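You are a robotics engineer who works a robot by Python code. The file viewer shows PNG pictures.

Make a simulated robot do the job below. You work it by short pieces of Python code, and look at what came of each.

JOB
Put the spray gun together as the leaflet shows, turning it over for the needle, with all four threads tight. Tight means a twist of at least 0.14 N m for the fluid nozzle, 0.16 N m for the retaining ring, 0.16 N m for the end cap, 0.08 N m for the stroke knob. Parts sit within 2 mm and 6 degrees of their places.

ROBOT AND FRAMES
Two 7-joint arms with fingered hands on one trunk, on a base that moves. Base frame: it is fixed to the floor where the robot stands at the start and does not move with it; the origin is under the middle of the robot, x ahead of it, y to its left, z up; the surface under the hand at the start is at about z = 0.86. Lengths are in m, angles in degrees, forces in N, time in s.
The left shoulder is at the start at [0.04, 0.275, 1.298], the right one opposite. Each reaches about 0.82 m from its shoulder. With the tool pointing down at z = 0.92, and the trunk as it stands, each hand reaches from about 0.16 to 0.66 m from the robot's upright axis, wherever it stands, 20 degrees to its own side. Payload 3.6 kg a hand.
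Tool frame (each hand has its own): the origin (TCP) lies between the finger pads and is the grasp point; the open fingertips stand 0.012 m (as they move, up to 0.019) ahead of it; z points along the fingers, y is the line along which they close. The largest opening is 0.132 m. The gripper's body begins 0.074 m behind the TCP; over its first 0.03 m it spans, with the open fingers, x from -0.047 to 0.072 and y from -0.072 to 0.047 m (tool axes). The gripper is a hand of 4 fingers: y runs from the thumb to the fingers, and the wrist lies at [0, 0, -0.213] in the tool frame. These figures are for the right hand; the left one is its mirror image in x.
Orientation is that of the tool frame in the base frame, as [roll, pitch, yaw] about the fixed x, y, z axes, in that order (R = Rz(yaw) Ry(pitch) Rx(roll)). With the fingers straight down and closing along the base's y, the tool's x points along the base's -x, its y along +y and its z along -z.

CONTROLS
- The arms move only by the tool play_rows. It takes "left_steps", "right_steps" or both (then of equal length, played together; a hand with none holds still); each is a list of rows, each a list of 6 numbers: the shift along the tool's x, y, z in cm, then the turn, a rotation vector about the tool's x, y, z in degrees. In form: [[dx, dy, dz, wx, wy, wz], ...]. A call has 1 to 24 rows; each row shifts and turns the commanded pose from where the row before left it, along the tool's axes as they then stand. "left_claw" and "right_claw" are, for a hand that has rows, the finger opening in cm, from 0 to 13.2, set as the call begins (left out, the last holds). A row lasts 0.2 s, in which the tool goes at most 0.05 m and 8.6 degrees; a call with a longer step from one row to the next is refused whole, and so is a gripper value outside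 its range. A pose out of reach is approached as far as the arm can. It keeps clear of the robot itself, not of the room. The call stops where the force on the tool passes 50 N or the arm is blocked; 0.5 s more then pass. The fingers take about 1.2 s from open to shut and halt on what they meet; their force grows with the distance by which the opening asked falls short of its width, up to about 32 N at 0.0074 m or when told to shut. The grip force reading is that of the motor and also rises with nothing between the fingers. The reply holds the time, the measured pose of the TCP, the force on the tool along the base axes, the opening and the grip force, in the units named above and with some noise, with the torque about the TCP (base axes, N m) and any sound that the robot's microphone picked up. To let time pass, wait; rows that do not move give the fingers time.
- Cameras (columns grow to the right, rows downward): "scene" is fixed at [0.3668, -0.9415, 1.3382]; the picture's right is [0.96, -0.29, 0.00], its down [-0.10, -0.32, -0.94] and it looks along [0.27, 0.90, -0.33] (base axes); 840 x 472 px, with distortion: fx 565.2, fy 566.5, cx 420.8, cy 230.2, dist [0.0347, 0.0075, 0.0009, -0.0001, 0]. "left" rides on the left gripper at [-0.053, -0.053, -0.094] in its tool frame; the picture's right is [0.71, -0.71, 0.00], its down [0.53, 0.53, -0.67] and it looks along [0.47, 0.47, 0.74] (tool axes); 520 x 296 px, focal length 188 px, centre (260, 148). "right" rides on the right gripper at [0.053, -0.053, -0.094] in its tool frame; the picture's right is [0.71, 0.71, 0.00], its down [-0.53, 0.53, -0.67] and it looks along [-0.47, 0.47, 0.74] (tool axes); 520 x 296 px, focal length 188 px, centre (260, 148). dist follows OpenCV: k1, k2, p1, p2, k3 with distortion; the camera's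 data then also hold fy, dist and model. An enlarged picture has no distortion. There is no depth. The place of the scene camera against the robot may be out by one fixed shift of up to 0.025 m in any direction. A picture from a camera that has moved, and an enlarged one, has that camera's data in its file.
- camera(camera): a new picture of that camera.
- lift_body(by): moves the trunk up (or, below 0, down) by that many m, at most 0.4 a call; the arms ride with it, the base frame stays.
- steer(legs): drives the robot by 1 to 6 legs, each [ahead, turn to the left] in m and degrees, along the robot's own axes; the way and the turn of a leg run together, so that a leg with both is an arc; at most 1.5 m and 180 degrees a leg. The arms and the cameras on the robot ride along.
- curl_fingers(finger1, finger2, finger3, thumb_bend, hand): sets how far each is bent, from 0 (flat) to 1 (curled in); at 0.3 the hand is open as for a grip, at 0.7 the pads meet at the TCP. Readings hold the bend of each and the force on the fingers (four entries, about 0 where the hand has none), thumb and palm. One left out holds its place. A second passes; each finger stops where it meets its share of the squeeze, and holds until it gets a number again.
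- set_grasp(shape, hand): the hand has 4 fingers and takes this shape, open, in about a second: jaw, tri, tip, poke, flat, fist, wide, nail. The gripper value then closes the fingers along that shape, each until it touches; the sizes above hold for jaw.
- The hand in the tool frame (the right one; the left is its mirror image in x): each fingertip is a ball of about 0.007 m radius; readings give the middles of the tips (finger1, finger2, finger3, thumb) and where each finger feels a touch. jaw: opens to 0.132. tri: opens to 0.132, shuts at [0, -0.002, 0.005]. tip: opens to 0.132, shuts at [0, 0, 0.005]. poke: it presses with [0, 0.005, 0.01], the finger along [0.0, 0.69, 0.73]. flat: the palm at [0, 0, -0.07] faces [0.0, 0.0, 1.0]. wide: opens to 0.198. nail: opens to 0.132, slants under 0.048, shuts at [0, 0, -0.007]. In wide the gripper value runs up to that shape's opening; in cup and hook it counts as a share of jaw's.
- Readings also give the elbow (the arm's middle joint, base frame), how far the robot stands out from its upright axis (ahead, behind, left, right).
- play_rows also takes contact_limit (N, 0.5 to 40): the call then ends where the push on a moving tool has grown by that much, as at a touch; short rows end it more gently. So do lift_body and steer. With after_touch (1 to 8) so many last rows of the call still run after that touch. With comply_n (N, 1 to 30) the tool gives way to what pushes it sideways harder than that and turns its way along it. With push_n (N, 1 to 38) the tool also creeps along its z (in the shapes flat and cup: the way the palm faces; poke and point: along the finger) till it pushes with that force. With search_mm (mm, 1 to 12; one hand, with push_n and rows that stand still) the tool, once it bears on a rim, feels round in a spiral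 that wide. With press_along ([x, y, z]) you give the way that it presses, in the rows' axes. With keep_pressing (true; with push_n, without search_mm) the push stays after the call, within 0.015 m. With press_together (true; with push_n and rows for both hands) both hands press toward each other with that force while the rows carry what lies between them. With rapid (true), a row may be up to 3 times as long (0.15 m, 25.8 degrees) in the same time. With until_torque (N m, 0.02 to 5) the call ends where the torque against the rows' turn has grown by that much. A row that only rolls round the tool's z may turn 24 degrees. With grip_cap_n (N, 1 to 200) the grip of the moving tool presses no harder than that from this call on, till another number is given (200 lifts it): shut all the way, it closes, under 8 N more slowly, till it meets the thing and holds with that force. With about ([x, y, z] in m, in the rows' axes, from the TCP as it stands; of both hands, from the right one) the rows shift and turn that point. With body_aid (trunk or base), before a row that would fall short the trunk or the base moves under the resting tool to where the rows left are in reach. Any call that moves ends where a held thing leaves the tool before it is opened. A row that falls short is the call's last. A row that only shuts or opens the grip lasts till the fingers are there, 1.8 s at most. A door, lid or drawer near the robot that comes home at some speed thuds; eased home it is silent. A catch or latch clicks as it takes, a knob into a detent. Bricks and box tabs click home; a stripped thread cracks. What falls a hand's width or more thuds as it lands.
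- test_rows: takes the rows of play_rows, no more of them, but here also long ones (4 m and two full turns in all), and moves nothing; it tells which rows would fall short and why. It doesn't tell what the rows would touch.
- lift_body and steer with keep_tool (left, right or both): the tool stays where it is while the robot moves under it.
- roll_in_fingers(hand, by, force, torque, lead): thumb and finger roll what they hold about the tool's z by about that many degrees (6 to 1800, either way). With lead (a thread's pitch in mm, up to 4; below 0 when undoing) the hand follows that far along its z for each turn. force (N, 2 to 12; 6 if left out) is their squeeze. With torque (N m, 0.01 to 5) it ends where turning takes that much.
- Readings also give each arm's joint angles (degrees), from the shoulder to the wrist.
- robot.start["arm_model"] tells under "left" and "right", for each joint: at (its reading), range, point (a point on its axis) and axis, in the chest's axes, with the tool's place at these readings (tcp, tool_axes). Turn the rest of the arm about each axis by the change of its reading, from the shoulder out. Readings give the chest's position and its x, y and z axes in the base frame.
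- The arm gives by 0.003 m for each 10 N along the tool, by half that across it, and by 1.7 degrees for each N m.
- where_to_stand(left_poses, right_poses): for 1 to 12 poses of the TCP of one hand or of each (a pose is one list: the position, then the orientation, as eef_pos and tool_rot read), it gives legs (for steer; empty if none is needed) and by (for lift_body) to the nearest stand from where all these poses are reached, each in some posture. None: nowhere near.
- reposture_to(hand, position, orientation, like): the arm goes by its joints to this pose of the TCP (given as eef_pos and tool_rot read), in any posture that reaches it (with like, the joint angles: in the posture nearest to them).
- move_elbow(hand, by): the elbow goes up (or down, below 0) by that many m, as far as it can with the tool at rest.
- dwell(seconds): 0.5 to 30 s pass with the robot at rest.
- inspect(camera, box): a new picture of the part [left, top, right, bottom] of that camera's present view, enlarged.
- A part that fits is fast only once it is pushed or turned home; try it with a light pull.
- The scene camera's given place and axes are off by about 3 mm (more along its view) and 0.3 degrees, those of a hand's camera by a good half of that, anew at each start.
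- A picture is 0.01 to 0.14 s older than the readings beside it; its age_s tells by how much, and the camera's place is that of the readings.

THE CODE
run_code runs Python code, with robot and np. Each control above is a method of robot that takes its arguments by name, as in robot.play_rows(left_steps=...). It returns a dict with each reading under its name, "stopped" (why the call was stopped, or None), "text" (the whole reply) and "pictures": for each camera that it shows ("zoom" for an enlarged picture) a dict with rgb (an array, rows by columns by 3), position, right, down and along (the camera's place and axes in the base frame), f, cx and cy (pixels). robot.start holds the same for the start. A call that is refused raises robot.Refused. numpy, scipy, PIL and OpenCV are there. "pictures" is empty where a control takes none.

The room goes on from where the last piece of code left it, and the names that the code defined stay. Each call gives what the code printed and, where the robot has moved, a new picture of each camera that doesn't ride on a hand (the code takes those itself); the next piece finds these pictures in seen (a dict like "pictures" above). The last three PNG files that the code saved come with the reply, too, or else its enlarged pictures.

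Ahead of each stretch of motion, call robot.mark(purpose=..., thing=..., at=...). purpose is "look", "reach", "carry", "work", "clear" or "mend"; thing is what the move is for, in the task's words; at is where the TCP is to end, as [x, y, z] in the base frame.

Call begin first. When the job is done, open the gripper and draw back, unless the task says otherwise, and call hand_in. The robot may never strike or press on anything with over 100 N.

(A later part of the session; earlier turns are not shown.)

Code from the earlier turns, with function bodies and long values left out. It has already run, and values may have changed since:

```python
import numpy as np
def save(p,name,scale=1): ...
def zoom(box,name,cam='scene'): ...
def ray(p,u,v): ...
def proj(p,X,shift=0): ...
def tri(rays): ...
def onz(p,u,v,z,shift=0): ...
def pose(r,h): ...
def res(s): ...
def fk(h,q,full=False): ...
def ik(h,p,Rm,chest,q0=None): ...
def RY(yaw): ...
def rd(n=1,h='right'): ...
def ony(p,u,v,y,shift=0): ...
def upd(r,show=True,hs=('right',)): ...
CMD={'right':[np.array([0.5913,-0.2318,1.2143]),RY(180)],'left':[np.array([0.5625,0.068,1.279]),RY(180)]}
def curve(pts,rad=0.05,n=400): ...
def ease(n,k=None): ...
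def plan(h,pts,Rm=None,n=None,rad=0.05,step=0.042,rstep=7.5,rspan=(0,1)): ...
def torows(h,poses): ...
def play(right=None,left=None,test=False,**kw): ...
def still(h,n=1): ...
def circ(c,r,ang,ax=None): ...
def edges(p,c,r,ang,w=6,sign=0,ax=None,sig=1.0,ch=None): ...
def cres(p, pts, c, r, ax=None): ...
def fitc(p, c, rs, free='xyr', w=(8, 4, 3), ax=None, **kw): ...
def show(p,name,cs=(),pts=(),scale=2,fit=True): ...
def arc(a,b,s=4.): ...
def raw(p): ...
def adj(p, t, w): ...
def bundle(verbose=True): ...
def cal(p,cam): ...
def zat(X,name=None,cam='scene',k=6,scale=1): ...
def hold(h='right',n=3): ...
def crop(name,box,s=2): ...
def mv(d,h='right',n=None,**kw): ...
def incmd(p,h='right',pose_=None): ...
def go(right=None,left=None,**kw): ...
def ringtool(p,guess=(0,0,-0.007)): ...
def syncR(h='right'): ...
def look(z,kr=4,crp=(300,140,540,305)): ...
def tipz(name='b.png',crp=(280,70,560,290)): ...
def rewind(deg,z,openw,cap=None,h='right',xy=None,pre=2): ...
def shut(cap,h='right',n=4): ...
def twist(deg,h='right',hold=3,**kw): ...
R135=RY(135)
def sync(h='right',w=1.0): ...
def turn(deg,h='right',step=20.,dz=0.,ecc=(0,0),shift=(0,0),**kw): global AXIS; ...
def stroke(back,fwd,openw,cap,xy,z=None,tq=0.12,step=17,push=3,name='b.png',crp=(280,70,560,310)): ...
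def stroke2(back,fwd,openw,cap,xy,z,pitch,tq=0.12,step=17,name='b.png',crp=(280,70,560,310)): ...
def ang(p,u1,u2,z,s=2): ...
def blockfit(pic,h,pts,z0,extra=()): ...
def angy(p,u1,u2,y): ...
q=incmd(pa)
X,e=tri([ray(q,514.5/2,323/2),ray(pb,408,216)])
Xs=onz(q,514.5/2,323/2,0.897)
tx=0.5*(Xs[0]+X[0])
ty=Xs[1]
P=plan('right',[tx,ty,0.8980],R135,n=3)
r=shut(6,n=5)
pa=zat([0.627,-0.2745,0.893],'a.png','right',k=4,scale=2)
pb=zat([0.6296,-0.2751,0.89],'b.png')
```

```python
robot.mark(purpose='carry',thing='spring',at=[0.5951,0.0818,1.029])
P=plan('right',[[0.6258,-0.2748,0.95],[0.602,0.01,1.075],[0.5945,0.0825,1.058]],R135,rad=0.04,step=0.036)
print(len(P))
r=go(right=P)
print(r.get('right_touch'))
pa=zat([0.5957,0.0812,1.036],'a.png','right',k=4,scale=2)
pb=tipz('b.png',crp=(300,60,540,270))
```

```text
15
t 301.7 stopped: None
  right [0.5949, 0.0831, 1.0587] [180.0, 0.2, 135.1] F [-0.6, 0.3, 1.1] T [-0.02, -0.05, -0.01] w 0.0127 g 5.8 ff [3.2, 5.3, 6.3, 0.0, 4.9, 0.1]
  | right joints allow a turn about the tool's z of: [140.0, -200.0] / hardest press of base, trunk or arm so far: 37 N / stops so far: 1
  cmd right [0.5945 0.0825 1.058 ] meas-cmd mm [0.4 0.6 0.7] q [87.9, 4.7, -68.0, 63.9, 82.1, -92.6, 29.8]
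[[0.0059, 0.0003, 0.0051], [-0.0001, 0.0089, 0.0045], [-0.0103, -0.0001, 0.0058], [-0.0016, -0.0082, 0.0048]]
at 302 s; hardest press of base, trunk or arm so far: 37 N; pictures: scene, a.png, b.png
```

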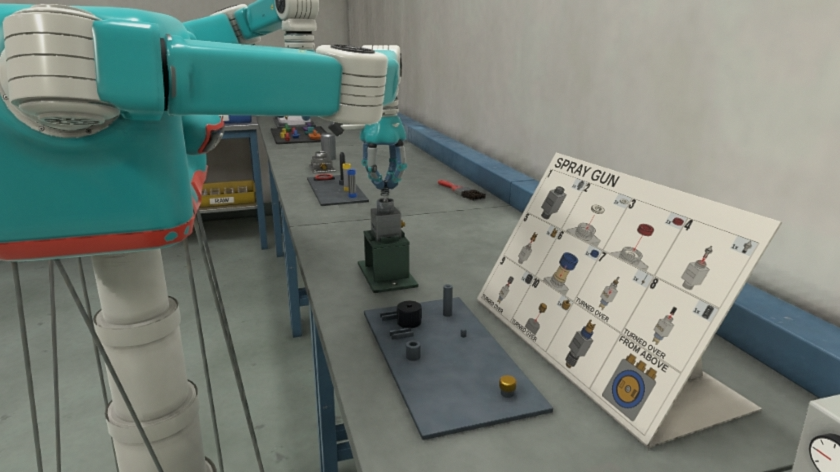

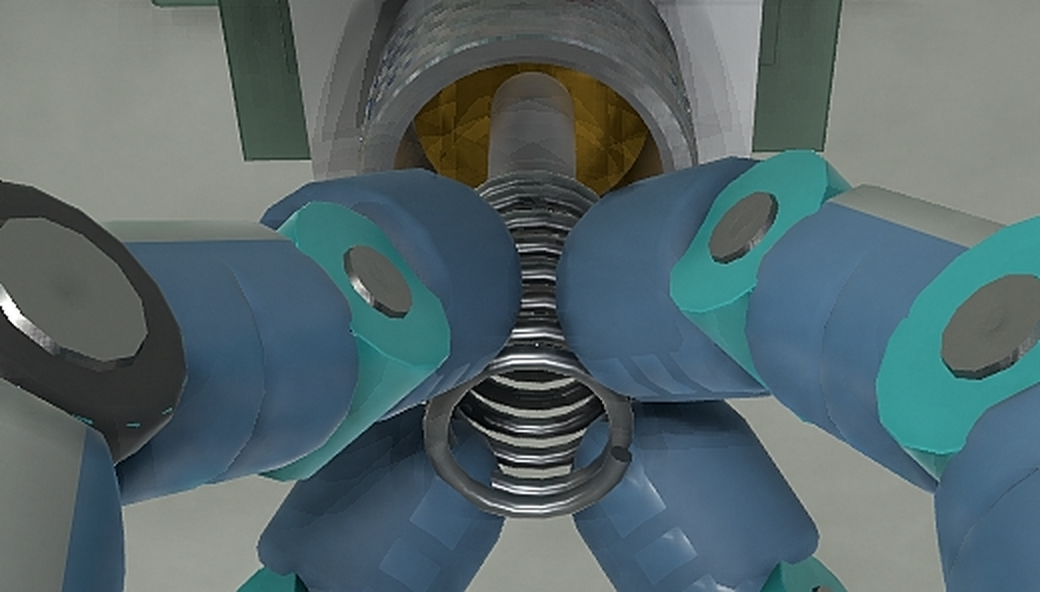

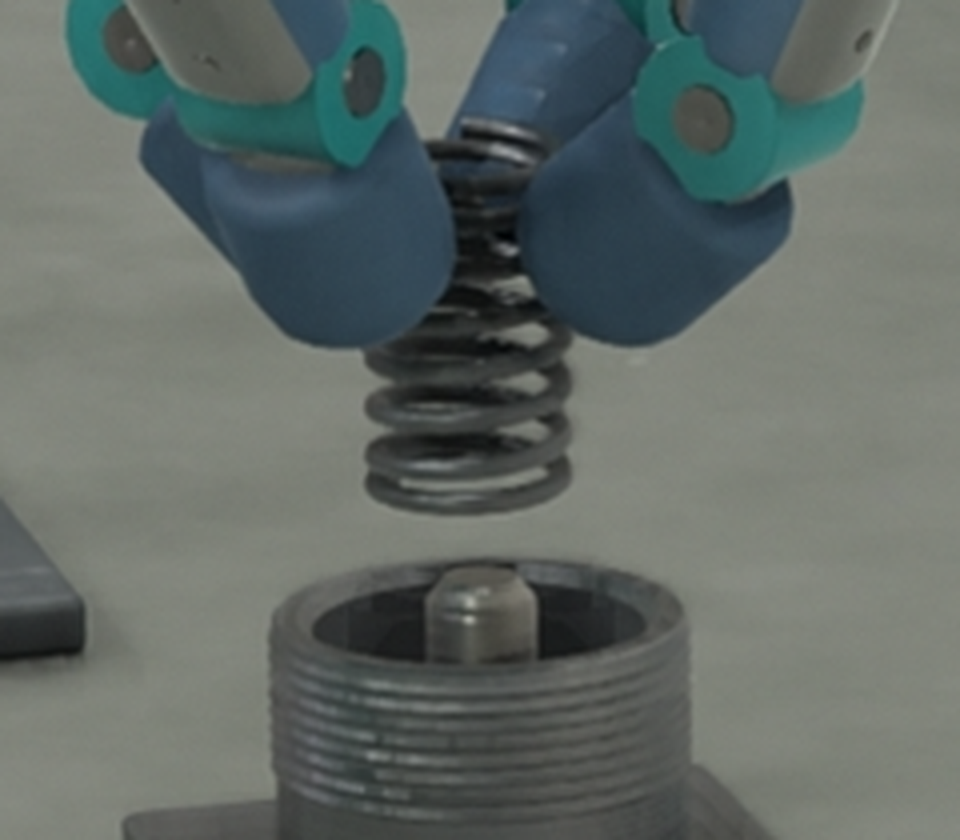

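```python
q=incmd(pa)
print('top',onz(q,530/2,432/2,1.057),'bottom near edge',onz(q,538/2,172/2,1.029),'tail',onz(q,533/2,170/2,1.019))
P=plan('right',[[0.5953,0.0822,1.052],[0.5953,0.0822,1.0285]],R135,rad=0.004,step=0.006)
r=go(right=P,contact_limit=3)
print(r.get('right_touch'))
pa=zat([0.5957,0.0812,1.02],'a.png','right',k=4,scale=2)
pb=tipz('b.png',crp=(300,90,540,300))
```

```text
top [0.5945 0.0813 1.057 ] bottom near edge [0.5867 0.082  1.029 ] tail [0.5921 0.0816 1.019 ]
t 304.0 stopped: stopped in row 7 (right hand): the force on the tool changed by as much as was asked; the commanded pose now lies on the row's line, as far along as the tool got
  right [0.594, 0.0822, 1.0309] [-179.8, 0.2, 134.9] F [-0.7, 0.4, 2.3] T [-0.05, -0.03, 0.03] w 0.0124 g 5.5 ff [4.0, 7.2, 9.1, 0.1, 7.3, 0.0]
  | right joints allow a turn about the tool's z of: [140.0, -200.0] / hardest press of base, trunk or arm so far: 37 N / stops so far: 1 / stopped in row 7 (right hand): the force on the tool changed by as much as was asked; the commanded pose now lies on the row's line, as far along as the tool got
  cmd right [0.594  0.0822 1.0309] meas-cmd mm [0. 0. 0.] q [85.4, 3.7, -69.5, 62.8, 80.1, -90.4, 29.1]
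[[0.0064, 0.0005, 0.0044], [-0.0017, 0.0088, 0.0062], [-0.0111, 0.0003, 0.0052], [-0.0007, -0.0098, 0.0062]]
at 304 s; hardest press of base, trunk or arm so far: 37 N; pictures: scene, a.png, b.png
```

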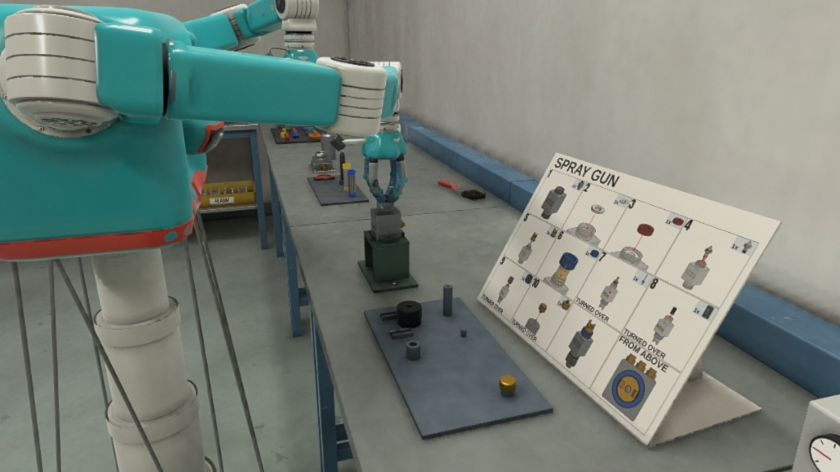

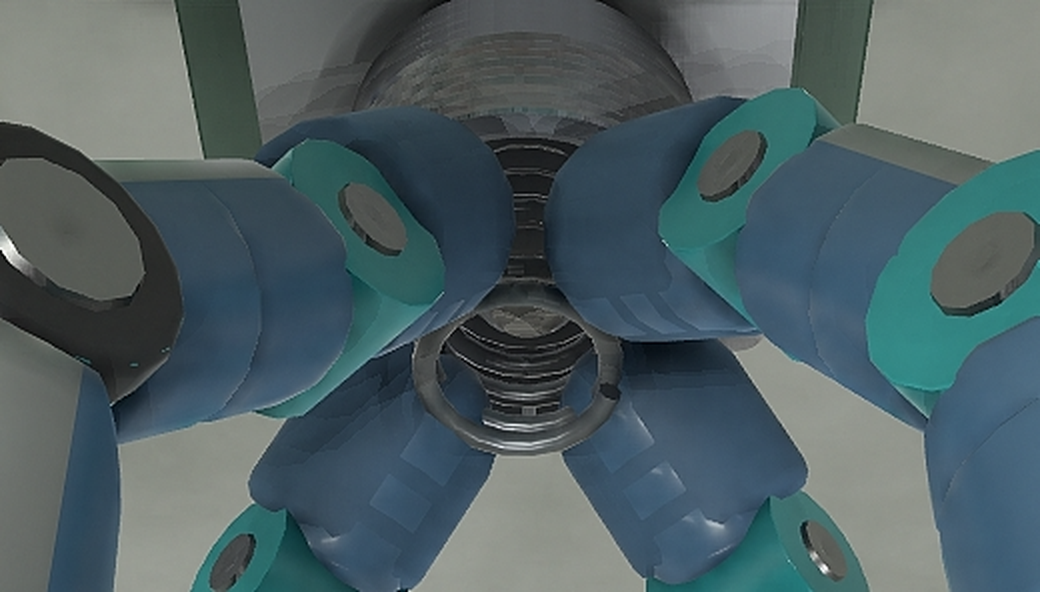

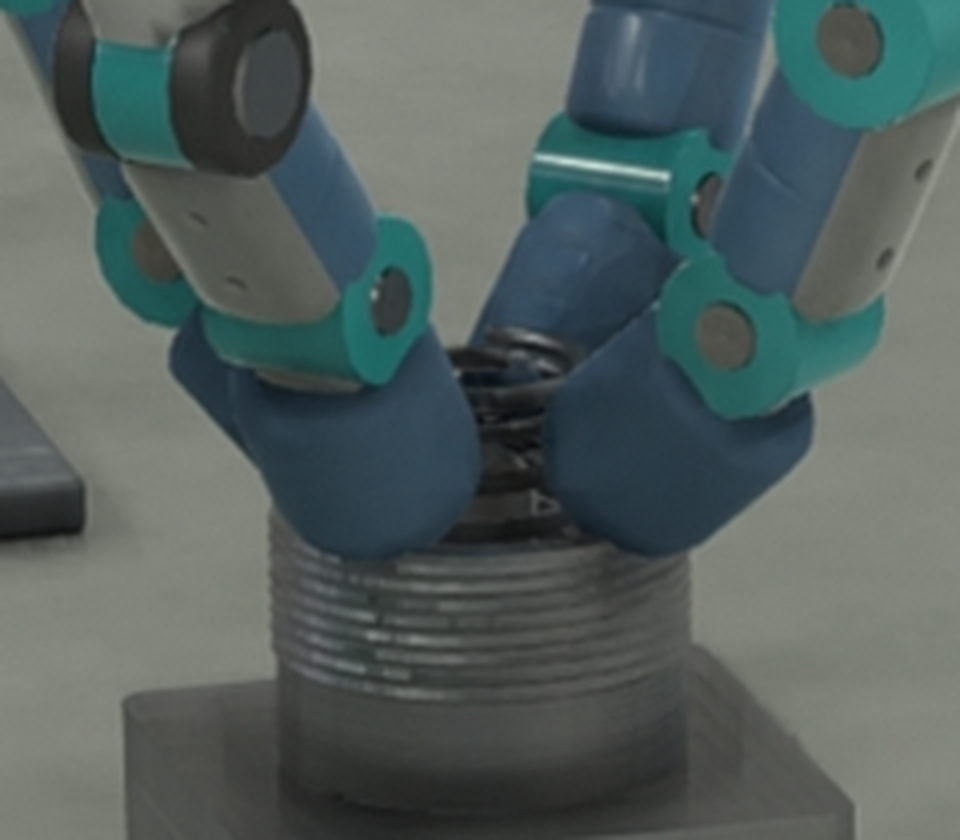

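```python
robot.mark(purpose='clear',thing='spring',at=[0.594,0.0822,1.06])
CMD['right'][1]=R135
P=still('right',2)+plan('right',[0.594,0.0815,1.06],R135,n=3)
r=go(right=P,right_claw=6.4,grip_cap_n=200)
pa=zat([0.5957,0.0812,1.02],'a.png','right',k=4,scale=2)
pb=tipz('b.png',crp=(300,90,540,300))
pc=zat([0.5823,-0.1374,0.89],'c.png')
```

```text
t 306.6 stopped: None
  right [0.5958, 0.0811, 1.0588] [180.0, 0.2, 134.9] F [-0.4, -0.6, 0.5] T [0.0, 0.0, -0.02] w 0.0649 g 0.1 ff [0.0, 0.0, 0.0, 0.1, 0.0, 0.0]
  | right joints allow a turn about the tool's z of: [140.0, -200.0] / hardest press of base, trunk or arm so far: 37 N / stops so far: 1
  cmd right [0.594  0.0815 1.06  ] meas-cmd mm [ 1.8 -0.4 -1.2] q [87.6, 4.7, -67.3, 63.7, 81.6, -93.0, 29.5]
at 307 s; hardest press of base, trunk or arm so far: 37 N; pictures: scene, a.png, b.png, c.png
```

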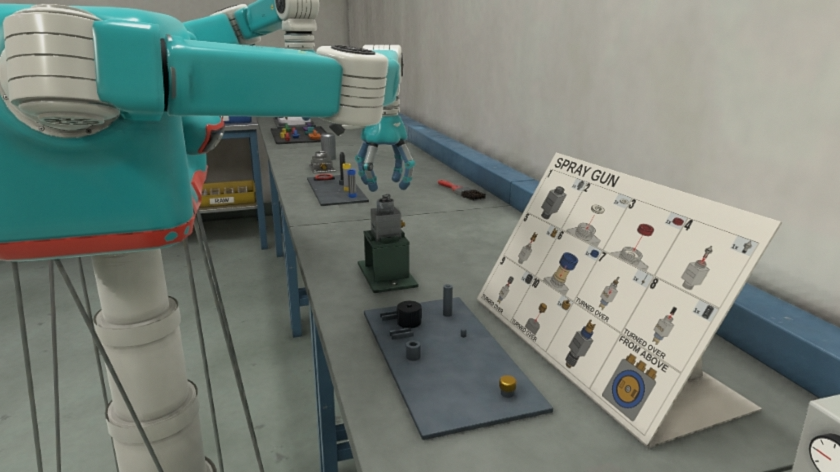

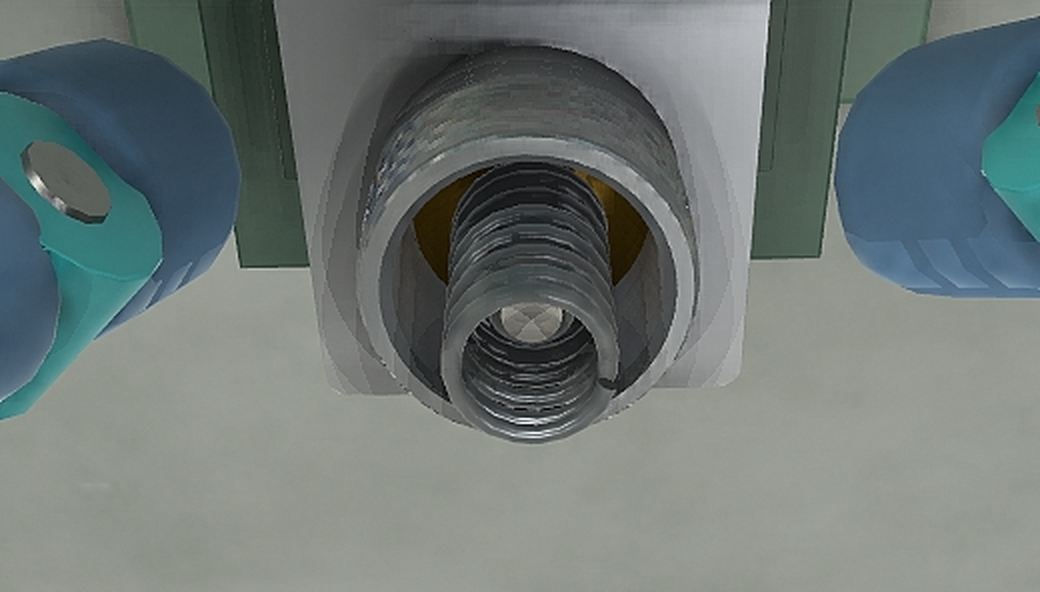

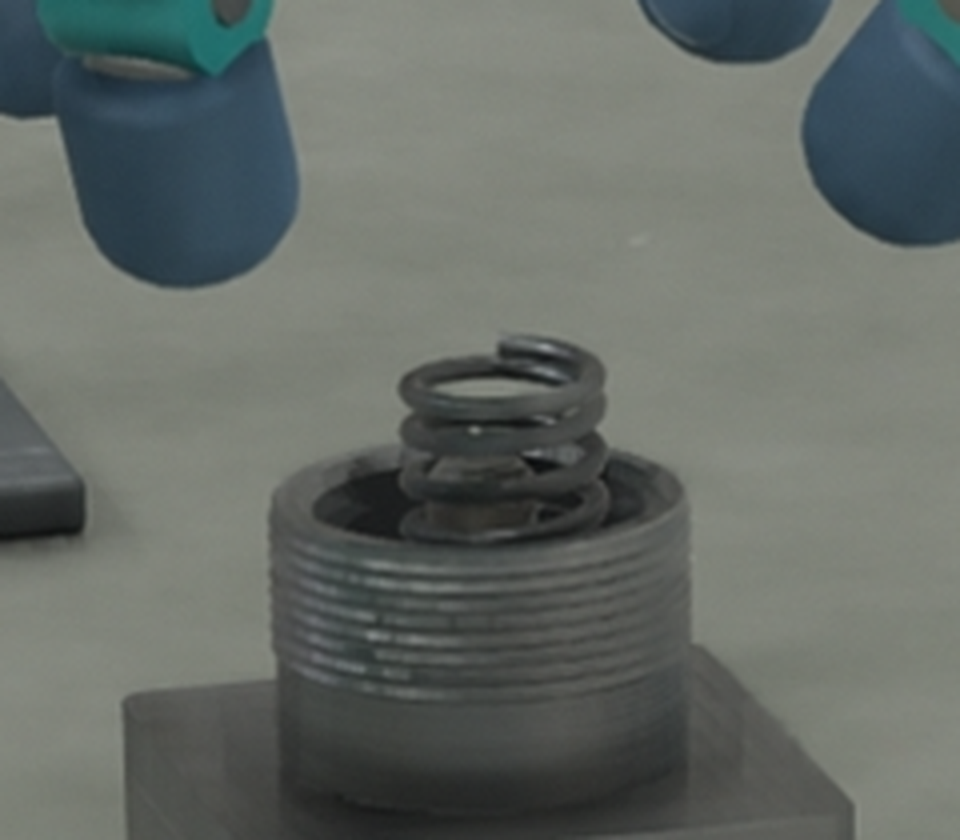

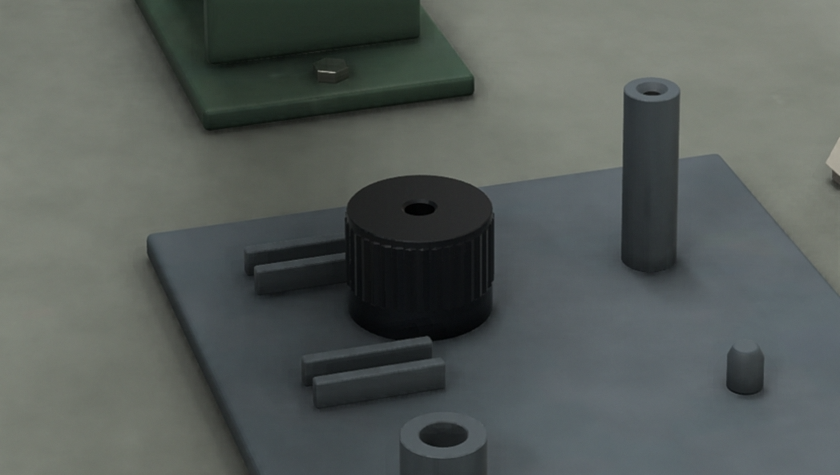

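```python
q=incmd(pa)
rim=onz(q,527.5/2,(140+432)/2/2,1.016);print('rim',rim)
c,rr=fitc(q,[0.594,0.0815,1.016],[(0.0168,0,np.r_[arc(40,120),arc(240,320)],0)],free='xy',w=(5,3)) if False else (None,None)
for z in(1.026,1.027): print('spring top',onz(q,531/2,361/2,z))
print('tail',onz(q,531/2,316/2,1.019))
pb=zat([0.595,0.082,1.010])
im=np.asarray(pb['rgb']).astype(float).mean(2)
for v in (180,184,190,198,222,230,240):
    row=im[v-1:v+2].mean(0);g=np.gradient(row)
    print(v,'left',350+np.argmin(g[350:410]),'right',440+np.argmax(g[440:490]))
```

```text
rim [0.594 0.081 1.016]
spring top [0.5966 0.0813 1.026 ]
spring top [0.596  0.0813 1.027 ]
tail [0.5957 0.0814 1.019 ]
180 left 405 right 450
184 left 400 right 451
190 left 400 right 451
198 left 400 right 449
222 left 367 right 472
230 left 367 right 472
240 left 367 right 472
at 307 s; hardest press of base, trunk or arm so far: 37 N; pictures: 628_zoom.png
```

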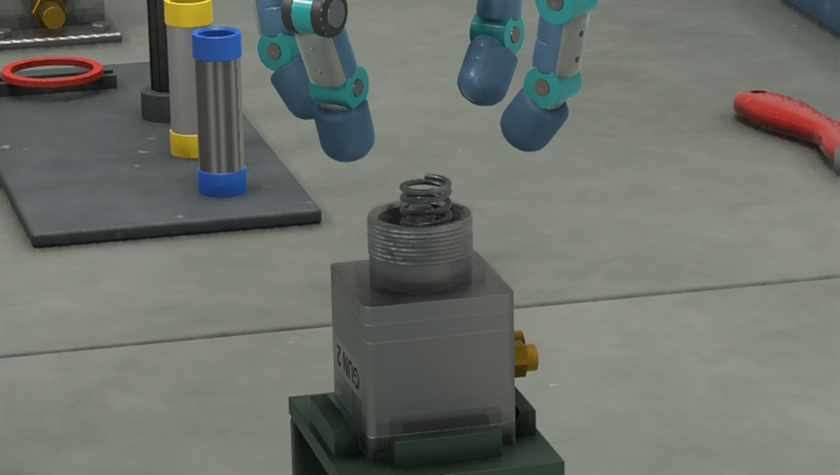

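```python
robot.mark(purpose='mend',thing='spring',at=[0.5957,0.0822,1.0305])
P=plan('right',[0.5957,0.0822,1.0308],R135,n=5)
r=go(right=P,right_claw=3.8)
r=shut(4,n=5)
print(r['right_fingertips'])
pa=zat([0.5957,0.0812,1.02],'a.png','right',k=4,scale=2)
pb=tipz('b.png',crp=(300,90,540,300))
```

```text
t 307.9 stopped: None
  right [0.5968, 0.0816, 1.0307] [-179.9, 0.3, 134.9] F [-0.5, -0.8, -0.5] T [0.04, -0.01, 0.03] w 0.0372 g 0.1 ff [0.0, 0.0, 0.1, 0.0, 0.0, 0.1]
  | right joints allow a turn about the tool's z of: [150.0, -200.0] / hardest press of base, trunk or arm so far: 37 N / stops so far: 1
  cmd right [0.5957 0.0822 1.0308] meas-cmd mm [ 1.1 -0.6 -0.1] q [85.1, 3.5, -69.0, 62.2, 79.6, -90.7, 28.5]
t 309.7 stopped: None
  right [0.5966, 0.0823, 1.0309] [-179.9, 0.2, 135.1] F [-1.0, -0.1, 2.8] T [-0.04, 0.03, 0.07] w 0.0167 g 3.9 ff [3.7, 3.7, 5.6, 0.0, 7.2, 0.0]
  | right joints allow a turn about the tool's z of: [150.0, -200.0] / hardest press of base, trunk or arm so far: 37 N / stops so far: 1
  cmd right [0.5957 0.0822 1.0308] meas-cmd mm [0.9 0.1 0.1] q [85.3, 3.4, -68.9, 62.1, 79.7, -90.8, 28.4]
  mean [-0.81, -0.48, 1.8] touch [[0.0158, 0.0017, 0.0133], [-0.0038, 0.016, 0.0125], [-0.0156, -0.0036, 0.0124], [0.0025, -0.0168, 0.0131]]
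[[0.0168, 0.0003, 0.0054], [0.0005, 0.0165, 0.0062], [-0.017, -0.0004, 0.0065], [0.0003, -0.0154, 0.0057]]
at 310 s; hardest press of base, trunk or arm so far: 37 N; pictures: scene, a.png, b.png
```

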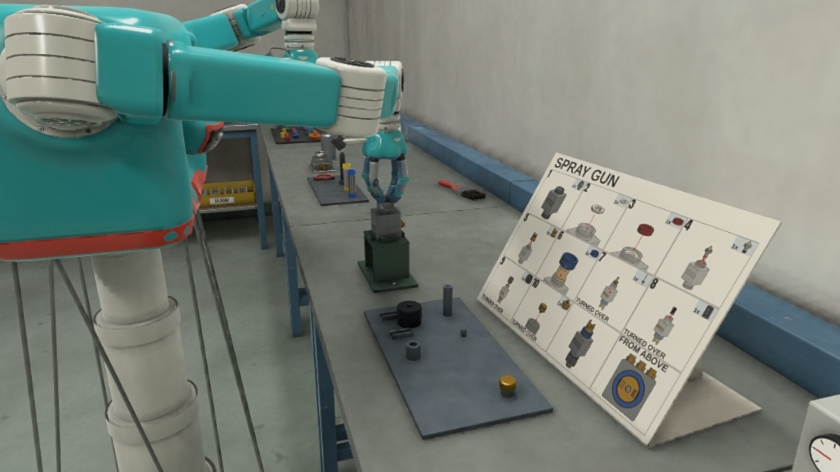

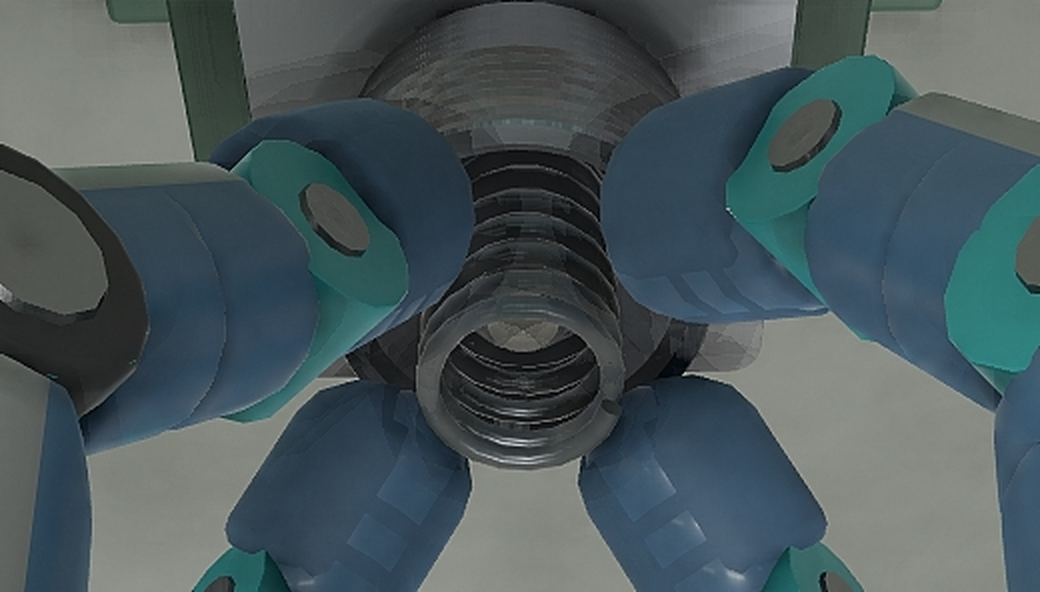

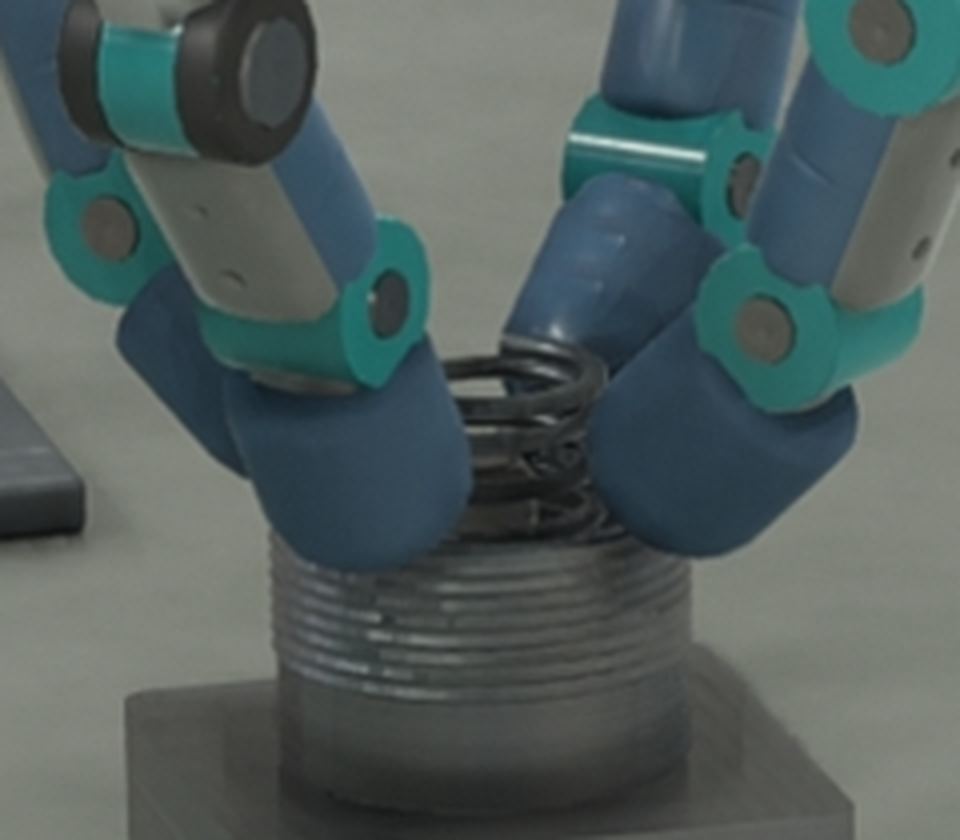

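```python
P=plan('right',[0.5957,0.0822,1.0320],R135,n=2)
r=go(right=P+[P[-1]]*4)
print(r['right_fingertips'],r.get('right_touch'),r.get('right_mean force'))
pa=zat([0.5957,0.0812,1.02],'a.png','right',k=4,scale=2)
pb=tipz('b.png',crp=(300,90,540,300))
```

```text
t 311.0 stopped: None
  right [0.5966, 0.0823, 1.0309] [-179.9, 0.2, 135.1] F [-1.2, -0.6, 3.0] T [-0.04, 0.03, 0.06] w 0.0167 g 4.2 ff [3.7, 3.7, 5.6, 0.1, 7.1, 0.0]
  | right joints allow a turn about the tool's z of: [150.0, -200.0] / hardest press of base, trunk or arm so far: 37 N / stops so far: 1
  cmd right [0.5957 0.0822 1.032 ] meas-cmd mm [ 0.9  0.1 -1.1] q [85.3, 3.5, -68.9, 62.2, 79.7, -90.8, 28.4]
[[0.0168, 0.0003, 0.0054], [0.0005, 0.0165, 0.0062], [-0.017, -0.0004, 0.0065], [0.0003, -0.0154, 0.0057]] [[0.0162, 0.0024, 0.0125], [-0.0035, 0.0143, 0.0134], [-0.0165, -0.0029, 0.013], [0.0027, -0.0166, 0.013]] [-0.99, -0.08, 2.57]
at 311 s; hardest press of base, trunk or arm so far: 37 N; pictures: scene, a.png, b.png
```

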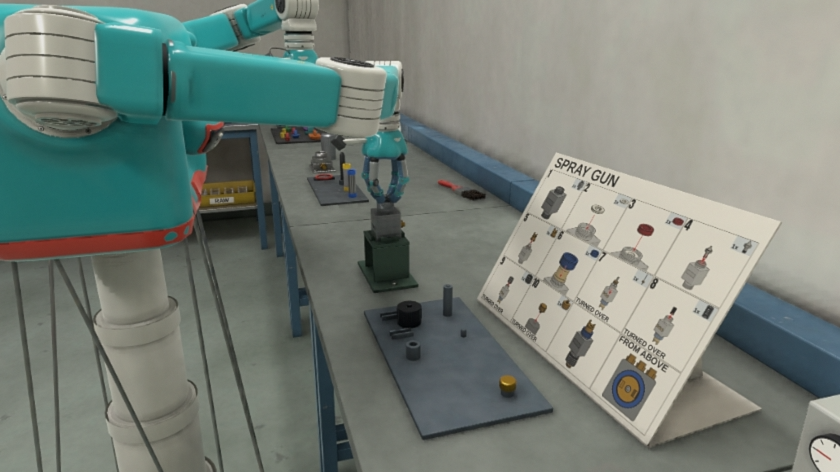

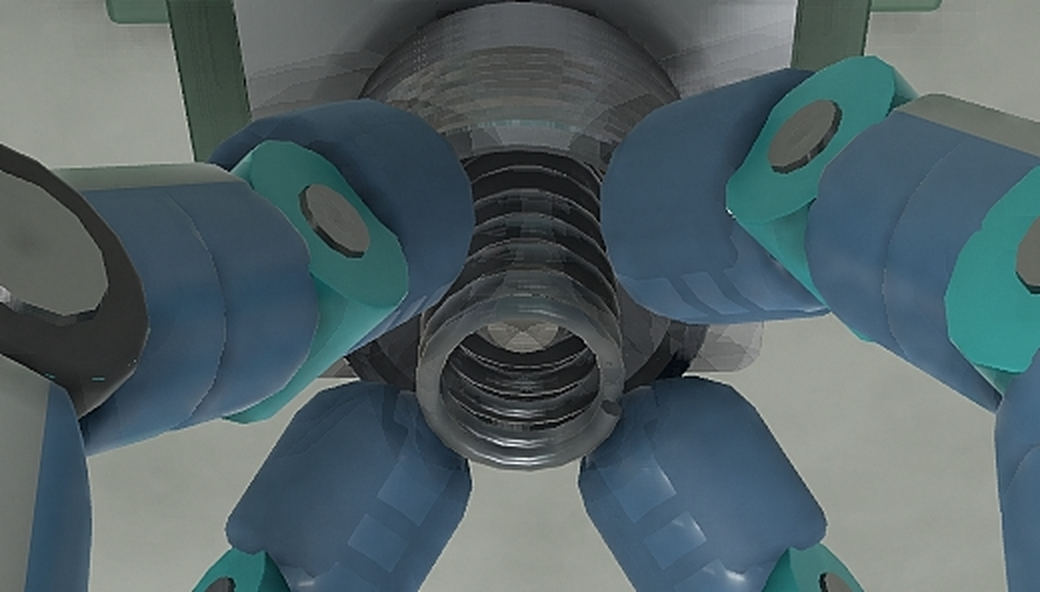

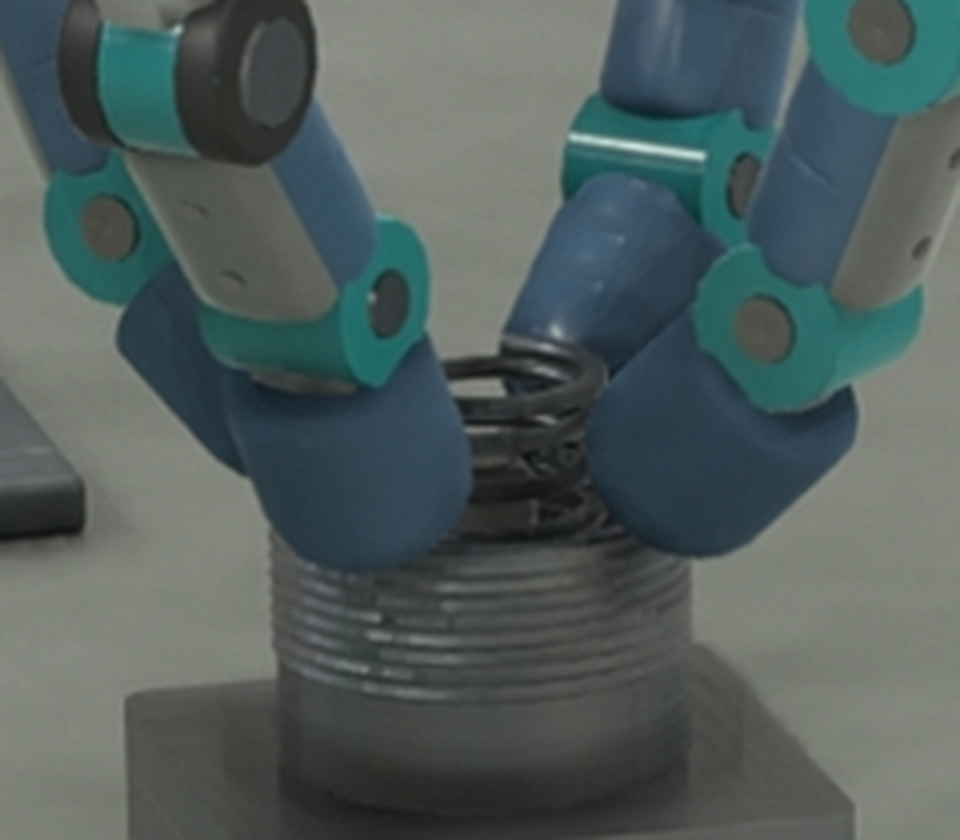

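```python
P=plan('right',[0.5957,0.0822,1.0336],R135,n=2)
r=go(right=P+[P[-1]]*4)
print(r['right_fingertips'],r.get('right_touch'),r.get('right_mean force'))
pa=zat([0.5957,0.0812,1.02],'a.png','right',k=4,scale=2)
pb=tipz('b.png',crp=(300,90,540,300))
```

```text
t 312.7 stopped: None
  right [0.5973, 0.0809, 1.0328] [-179.9, 0.2, 135.1] F [-0.5, -2.7, -0.7] T [-0.02, 0.02, -0.01] w 0.0152 g 4.0 ff [1.1, 1.9, 2.8, 0.0, 4.0, 0.1]
  | right joints allow a turn about the tool's z of: [150.0, -200.0] / hardest press of base, trunk or arm so far: 37 N / stops so far: 1
  cmd right [0.5957 0.0822 1.0336] meas-cmd mm [ 1.6 -1.3 -0.8] q [85.3, 3.6, -68.8, 62.4, 79.7, -90.9, 28.7]
[[0.0121, 0.0, 0.0033], [0.0002, 0.0125, 0.0037], [-0.0156, 0.0006, 0.0051], [0.0, -0.0145, 0.0056]] [[0.0079, -0.0014, 0.0038], [-0.001, 0.0077, 0.005], [-0.0134, -0.0027, 0.0098], [0.0025, -0.0123, 0.0102]] [-0.7, -1.32, -0.99]
at 313 s; hardest press of base, trunk or arm so far: 37 N; pictures: scene, a.png, b.png
```

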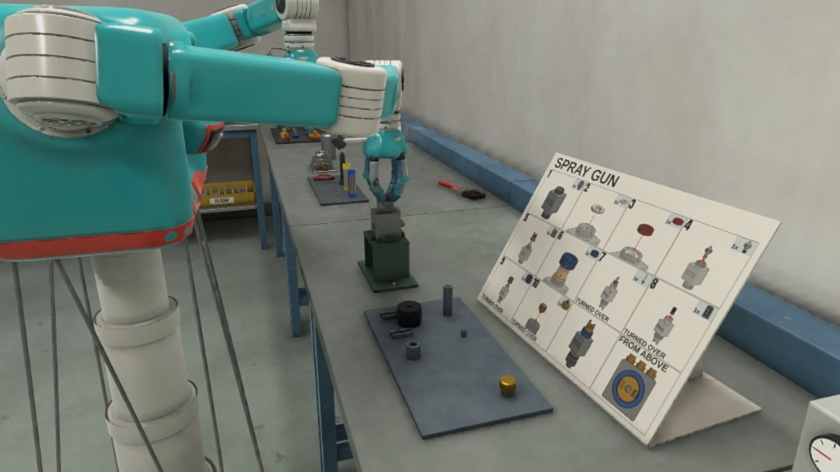

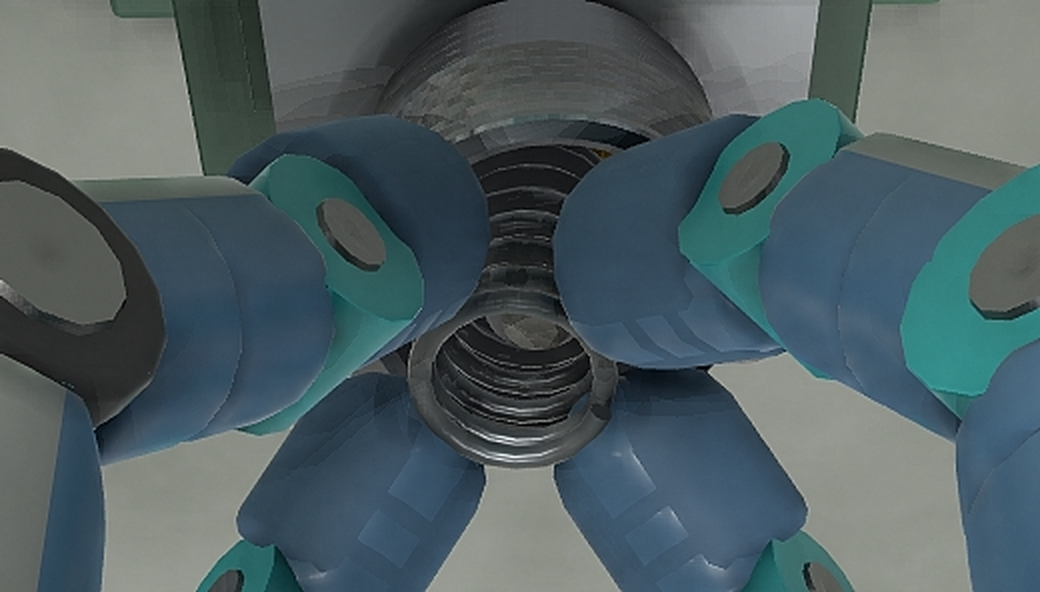

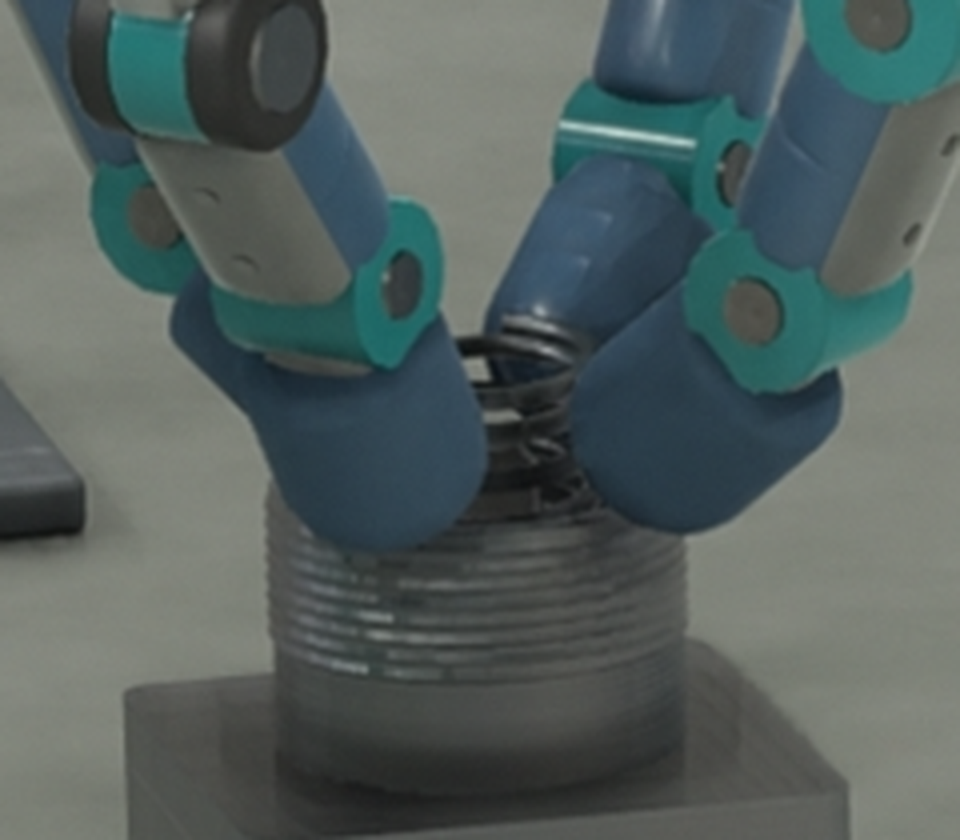

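```python
P=plan('right',[0.5950,0.0818,1.0356],R135,n=3)
r=go(right=P+[P[-1]]*4)
print(r['right_fingertips'],r.get('right_touch'),r.get('right_mean force'))
pa=zat([0.5957,0.0812,1.02],'a.png','right',k=4,scale=2)
pb=tipz('b.png',crp=(300,90,540,300))
```

```text
t 314.2 stopped: None
  right [0.5968, 0.0815, 1.0348] [-180.0, 0.2, 135.1] F [-0.4, 0.1, -0.7] T [-0.01, 0.03, -0.02] w 0.0155 g 3.7 ff [1.1, 2.9, 2.4, 0.0, 3.1, 0.0]
  | right joints allow a turn about the tool's z of: [140.0, -200.0] / hardest press of base, trunk or arm so far: 37 N / stops so far: 1
  cmd right [0.595  0.0818 1.0356] meas-cmd mm [ 1.8 -0.3 -0.8] q [85.3, 3.8, -68.7, 62.8, 79.8, -91.1, 28.9]
[[0.0123, 0.0004, 0.0031], [0.0001, 0.0121, 0.003], [-0.0131, -0.0005, 0.0041], [-0.0003, -0.0114, 0.0054]] [[0.0066, -0.0003, 0.0033], [-0.0006, 0.0078, 0.005], [-0.0096, 0.0002, 0.0042], [-0.0004, -0.0089, 0.005]] [0.03, 0.31, 0.07]
at 314 s; hardest press of base, trunk or arm so far: 37 N; pictures: scene, a.png, b.png
```

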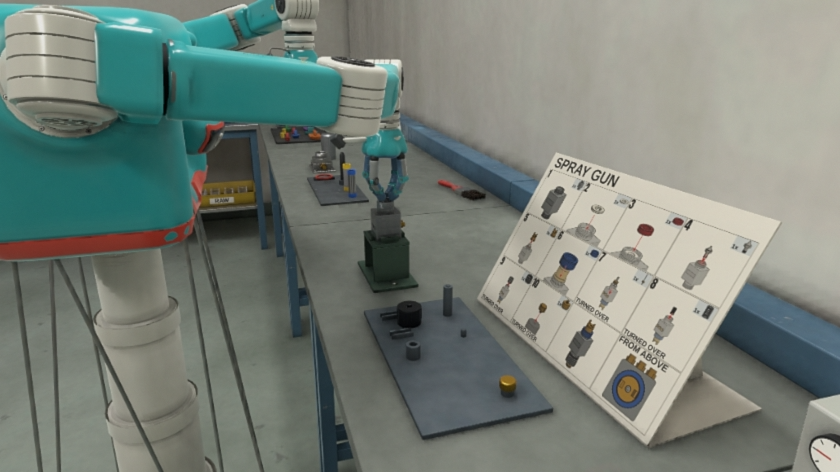

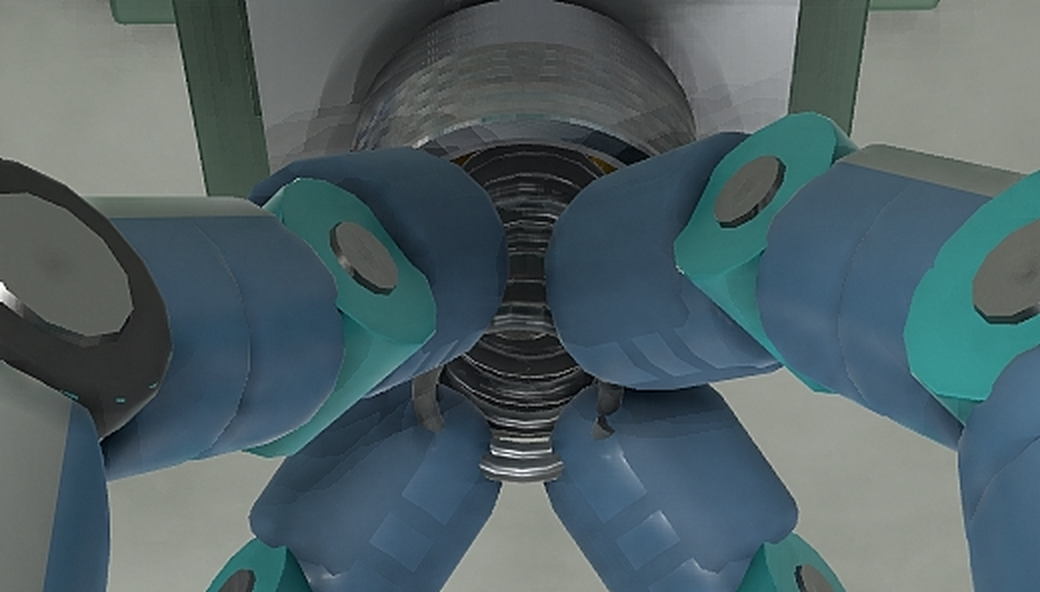

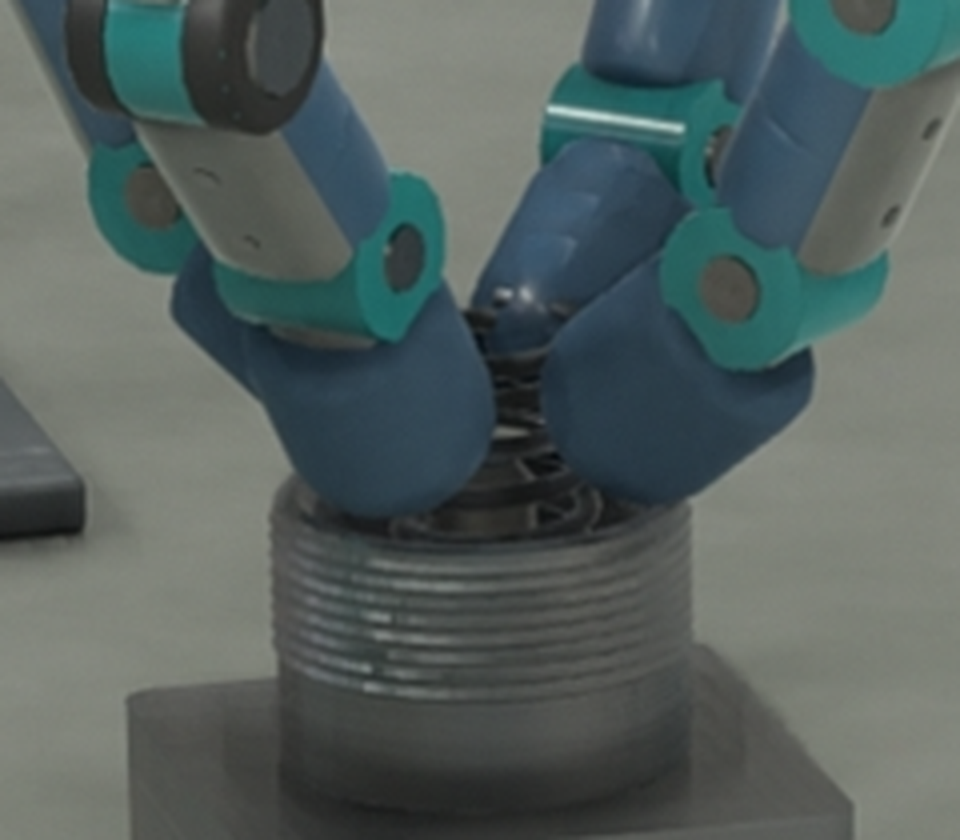

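```python
P=plan('right',[0.5941,0.0818,1.0326],R135,n=3)
r=go(right=P+[P[-1]]*2)
print(r['right_fingertips'],r.get('right_touch'),r.get('right_mean force'))
pa=zat([0.5957,0.0812,1.02],'a.png','right',k=4,scale=2)
pb=tipz('b.png',crp=(300,90,540,300))
```

```text
t 315.3 stopped: None
  right [0.5946, 0.082, 1.0313] [-180.0, 0.2, 135.1] F [0.0, 0.0, 0.1] T [0.01, -0.01, -0.03] w 0.014 g 3.8 ff [1.7, 2.9, 2.4, 0.0, 2.5, 0.0]
  | right joints allow a turn about the tool's z of: [140.0, -200.0] / hardest press of base, trunk or arm so far: 37 N / stops so far: 1
  cmd right [0.5941 0.0818 1.0326] meas-cmd mm [ 0.5  0.2 -1.3] q [85.1, 3.8, -68.9, 62.9, 79.6, -90.9, 28.9]
[[0.0111, 0.0005, 0.0031], [0.0, 0.0116, 0.0035], [-0.0122, -0.0001, 0.0044], [0.0, -0.013, 0.0057]] [[0.0072, -0.0001, 0.0034], [-0.0011, 0.0082, 0.0039], [-0.01, -0.0003, 0.0053], [-0.0012, -0.0094, 0.0049]] [-0.33, 0.04, 0.01]
at 315 s; hardest press of base, trunk or arm so far: 37 N; pictures: scene, a.png, b.png
```

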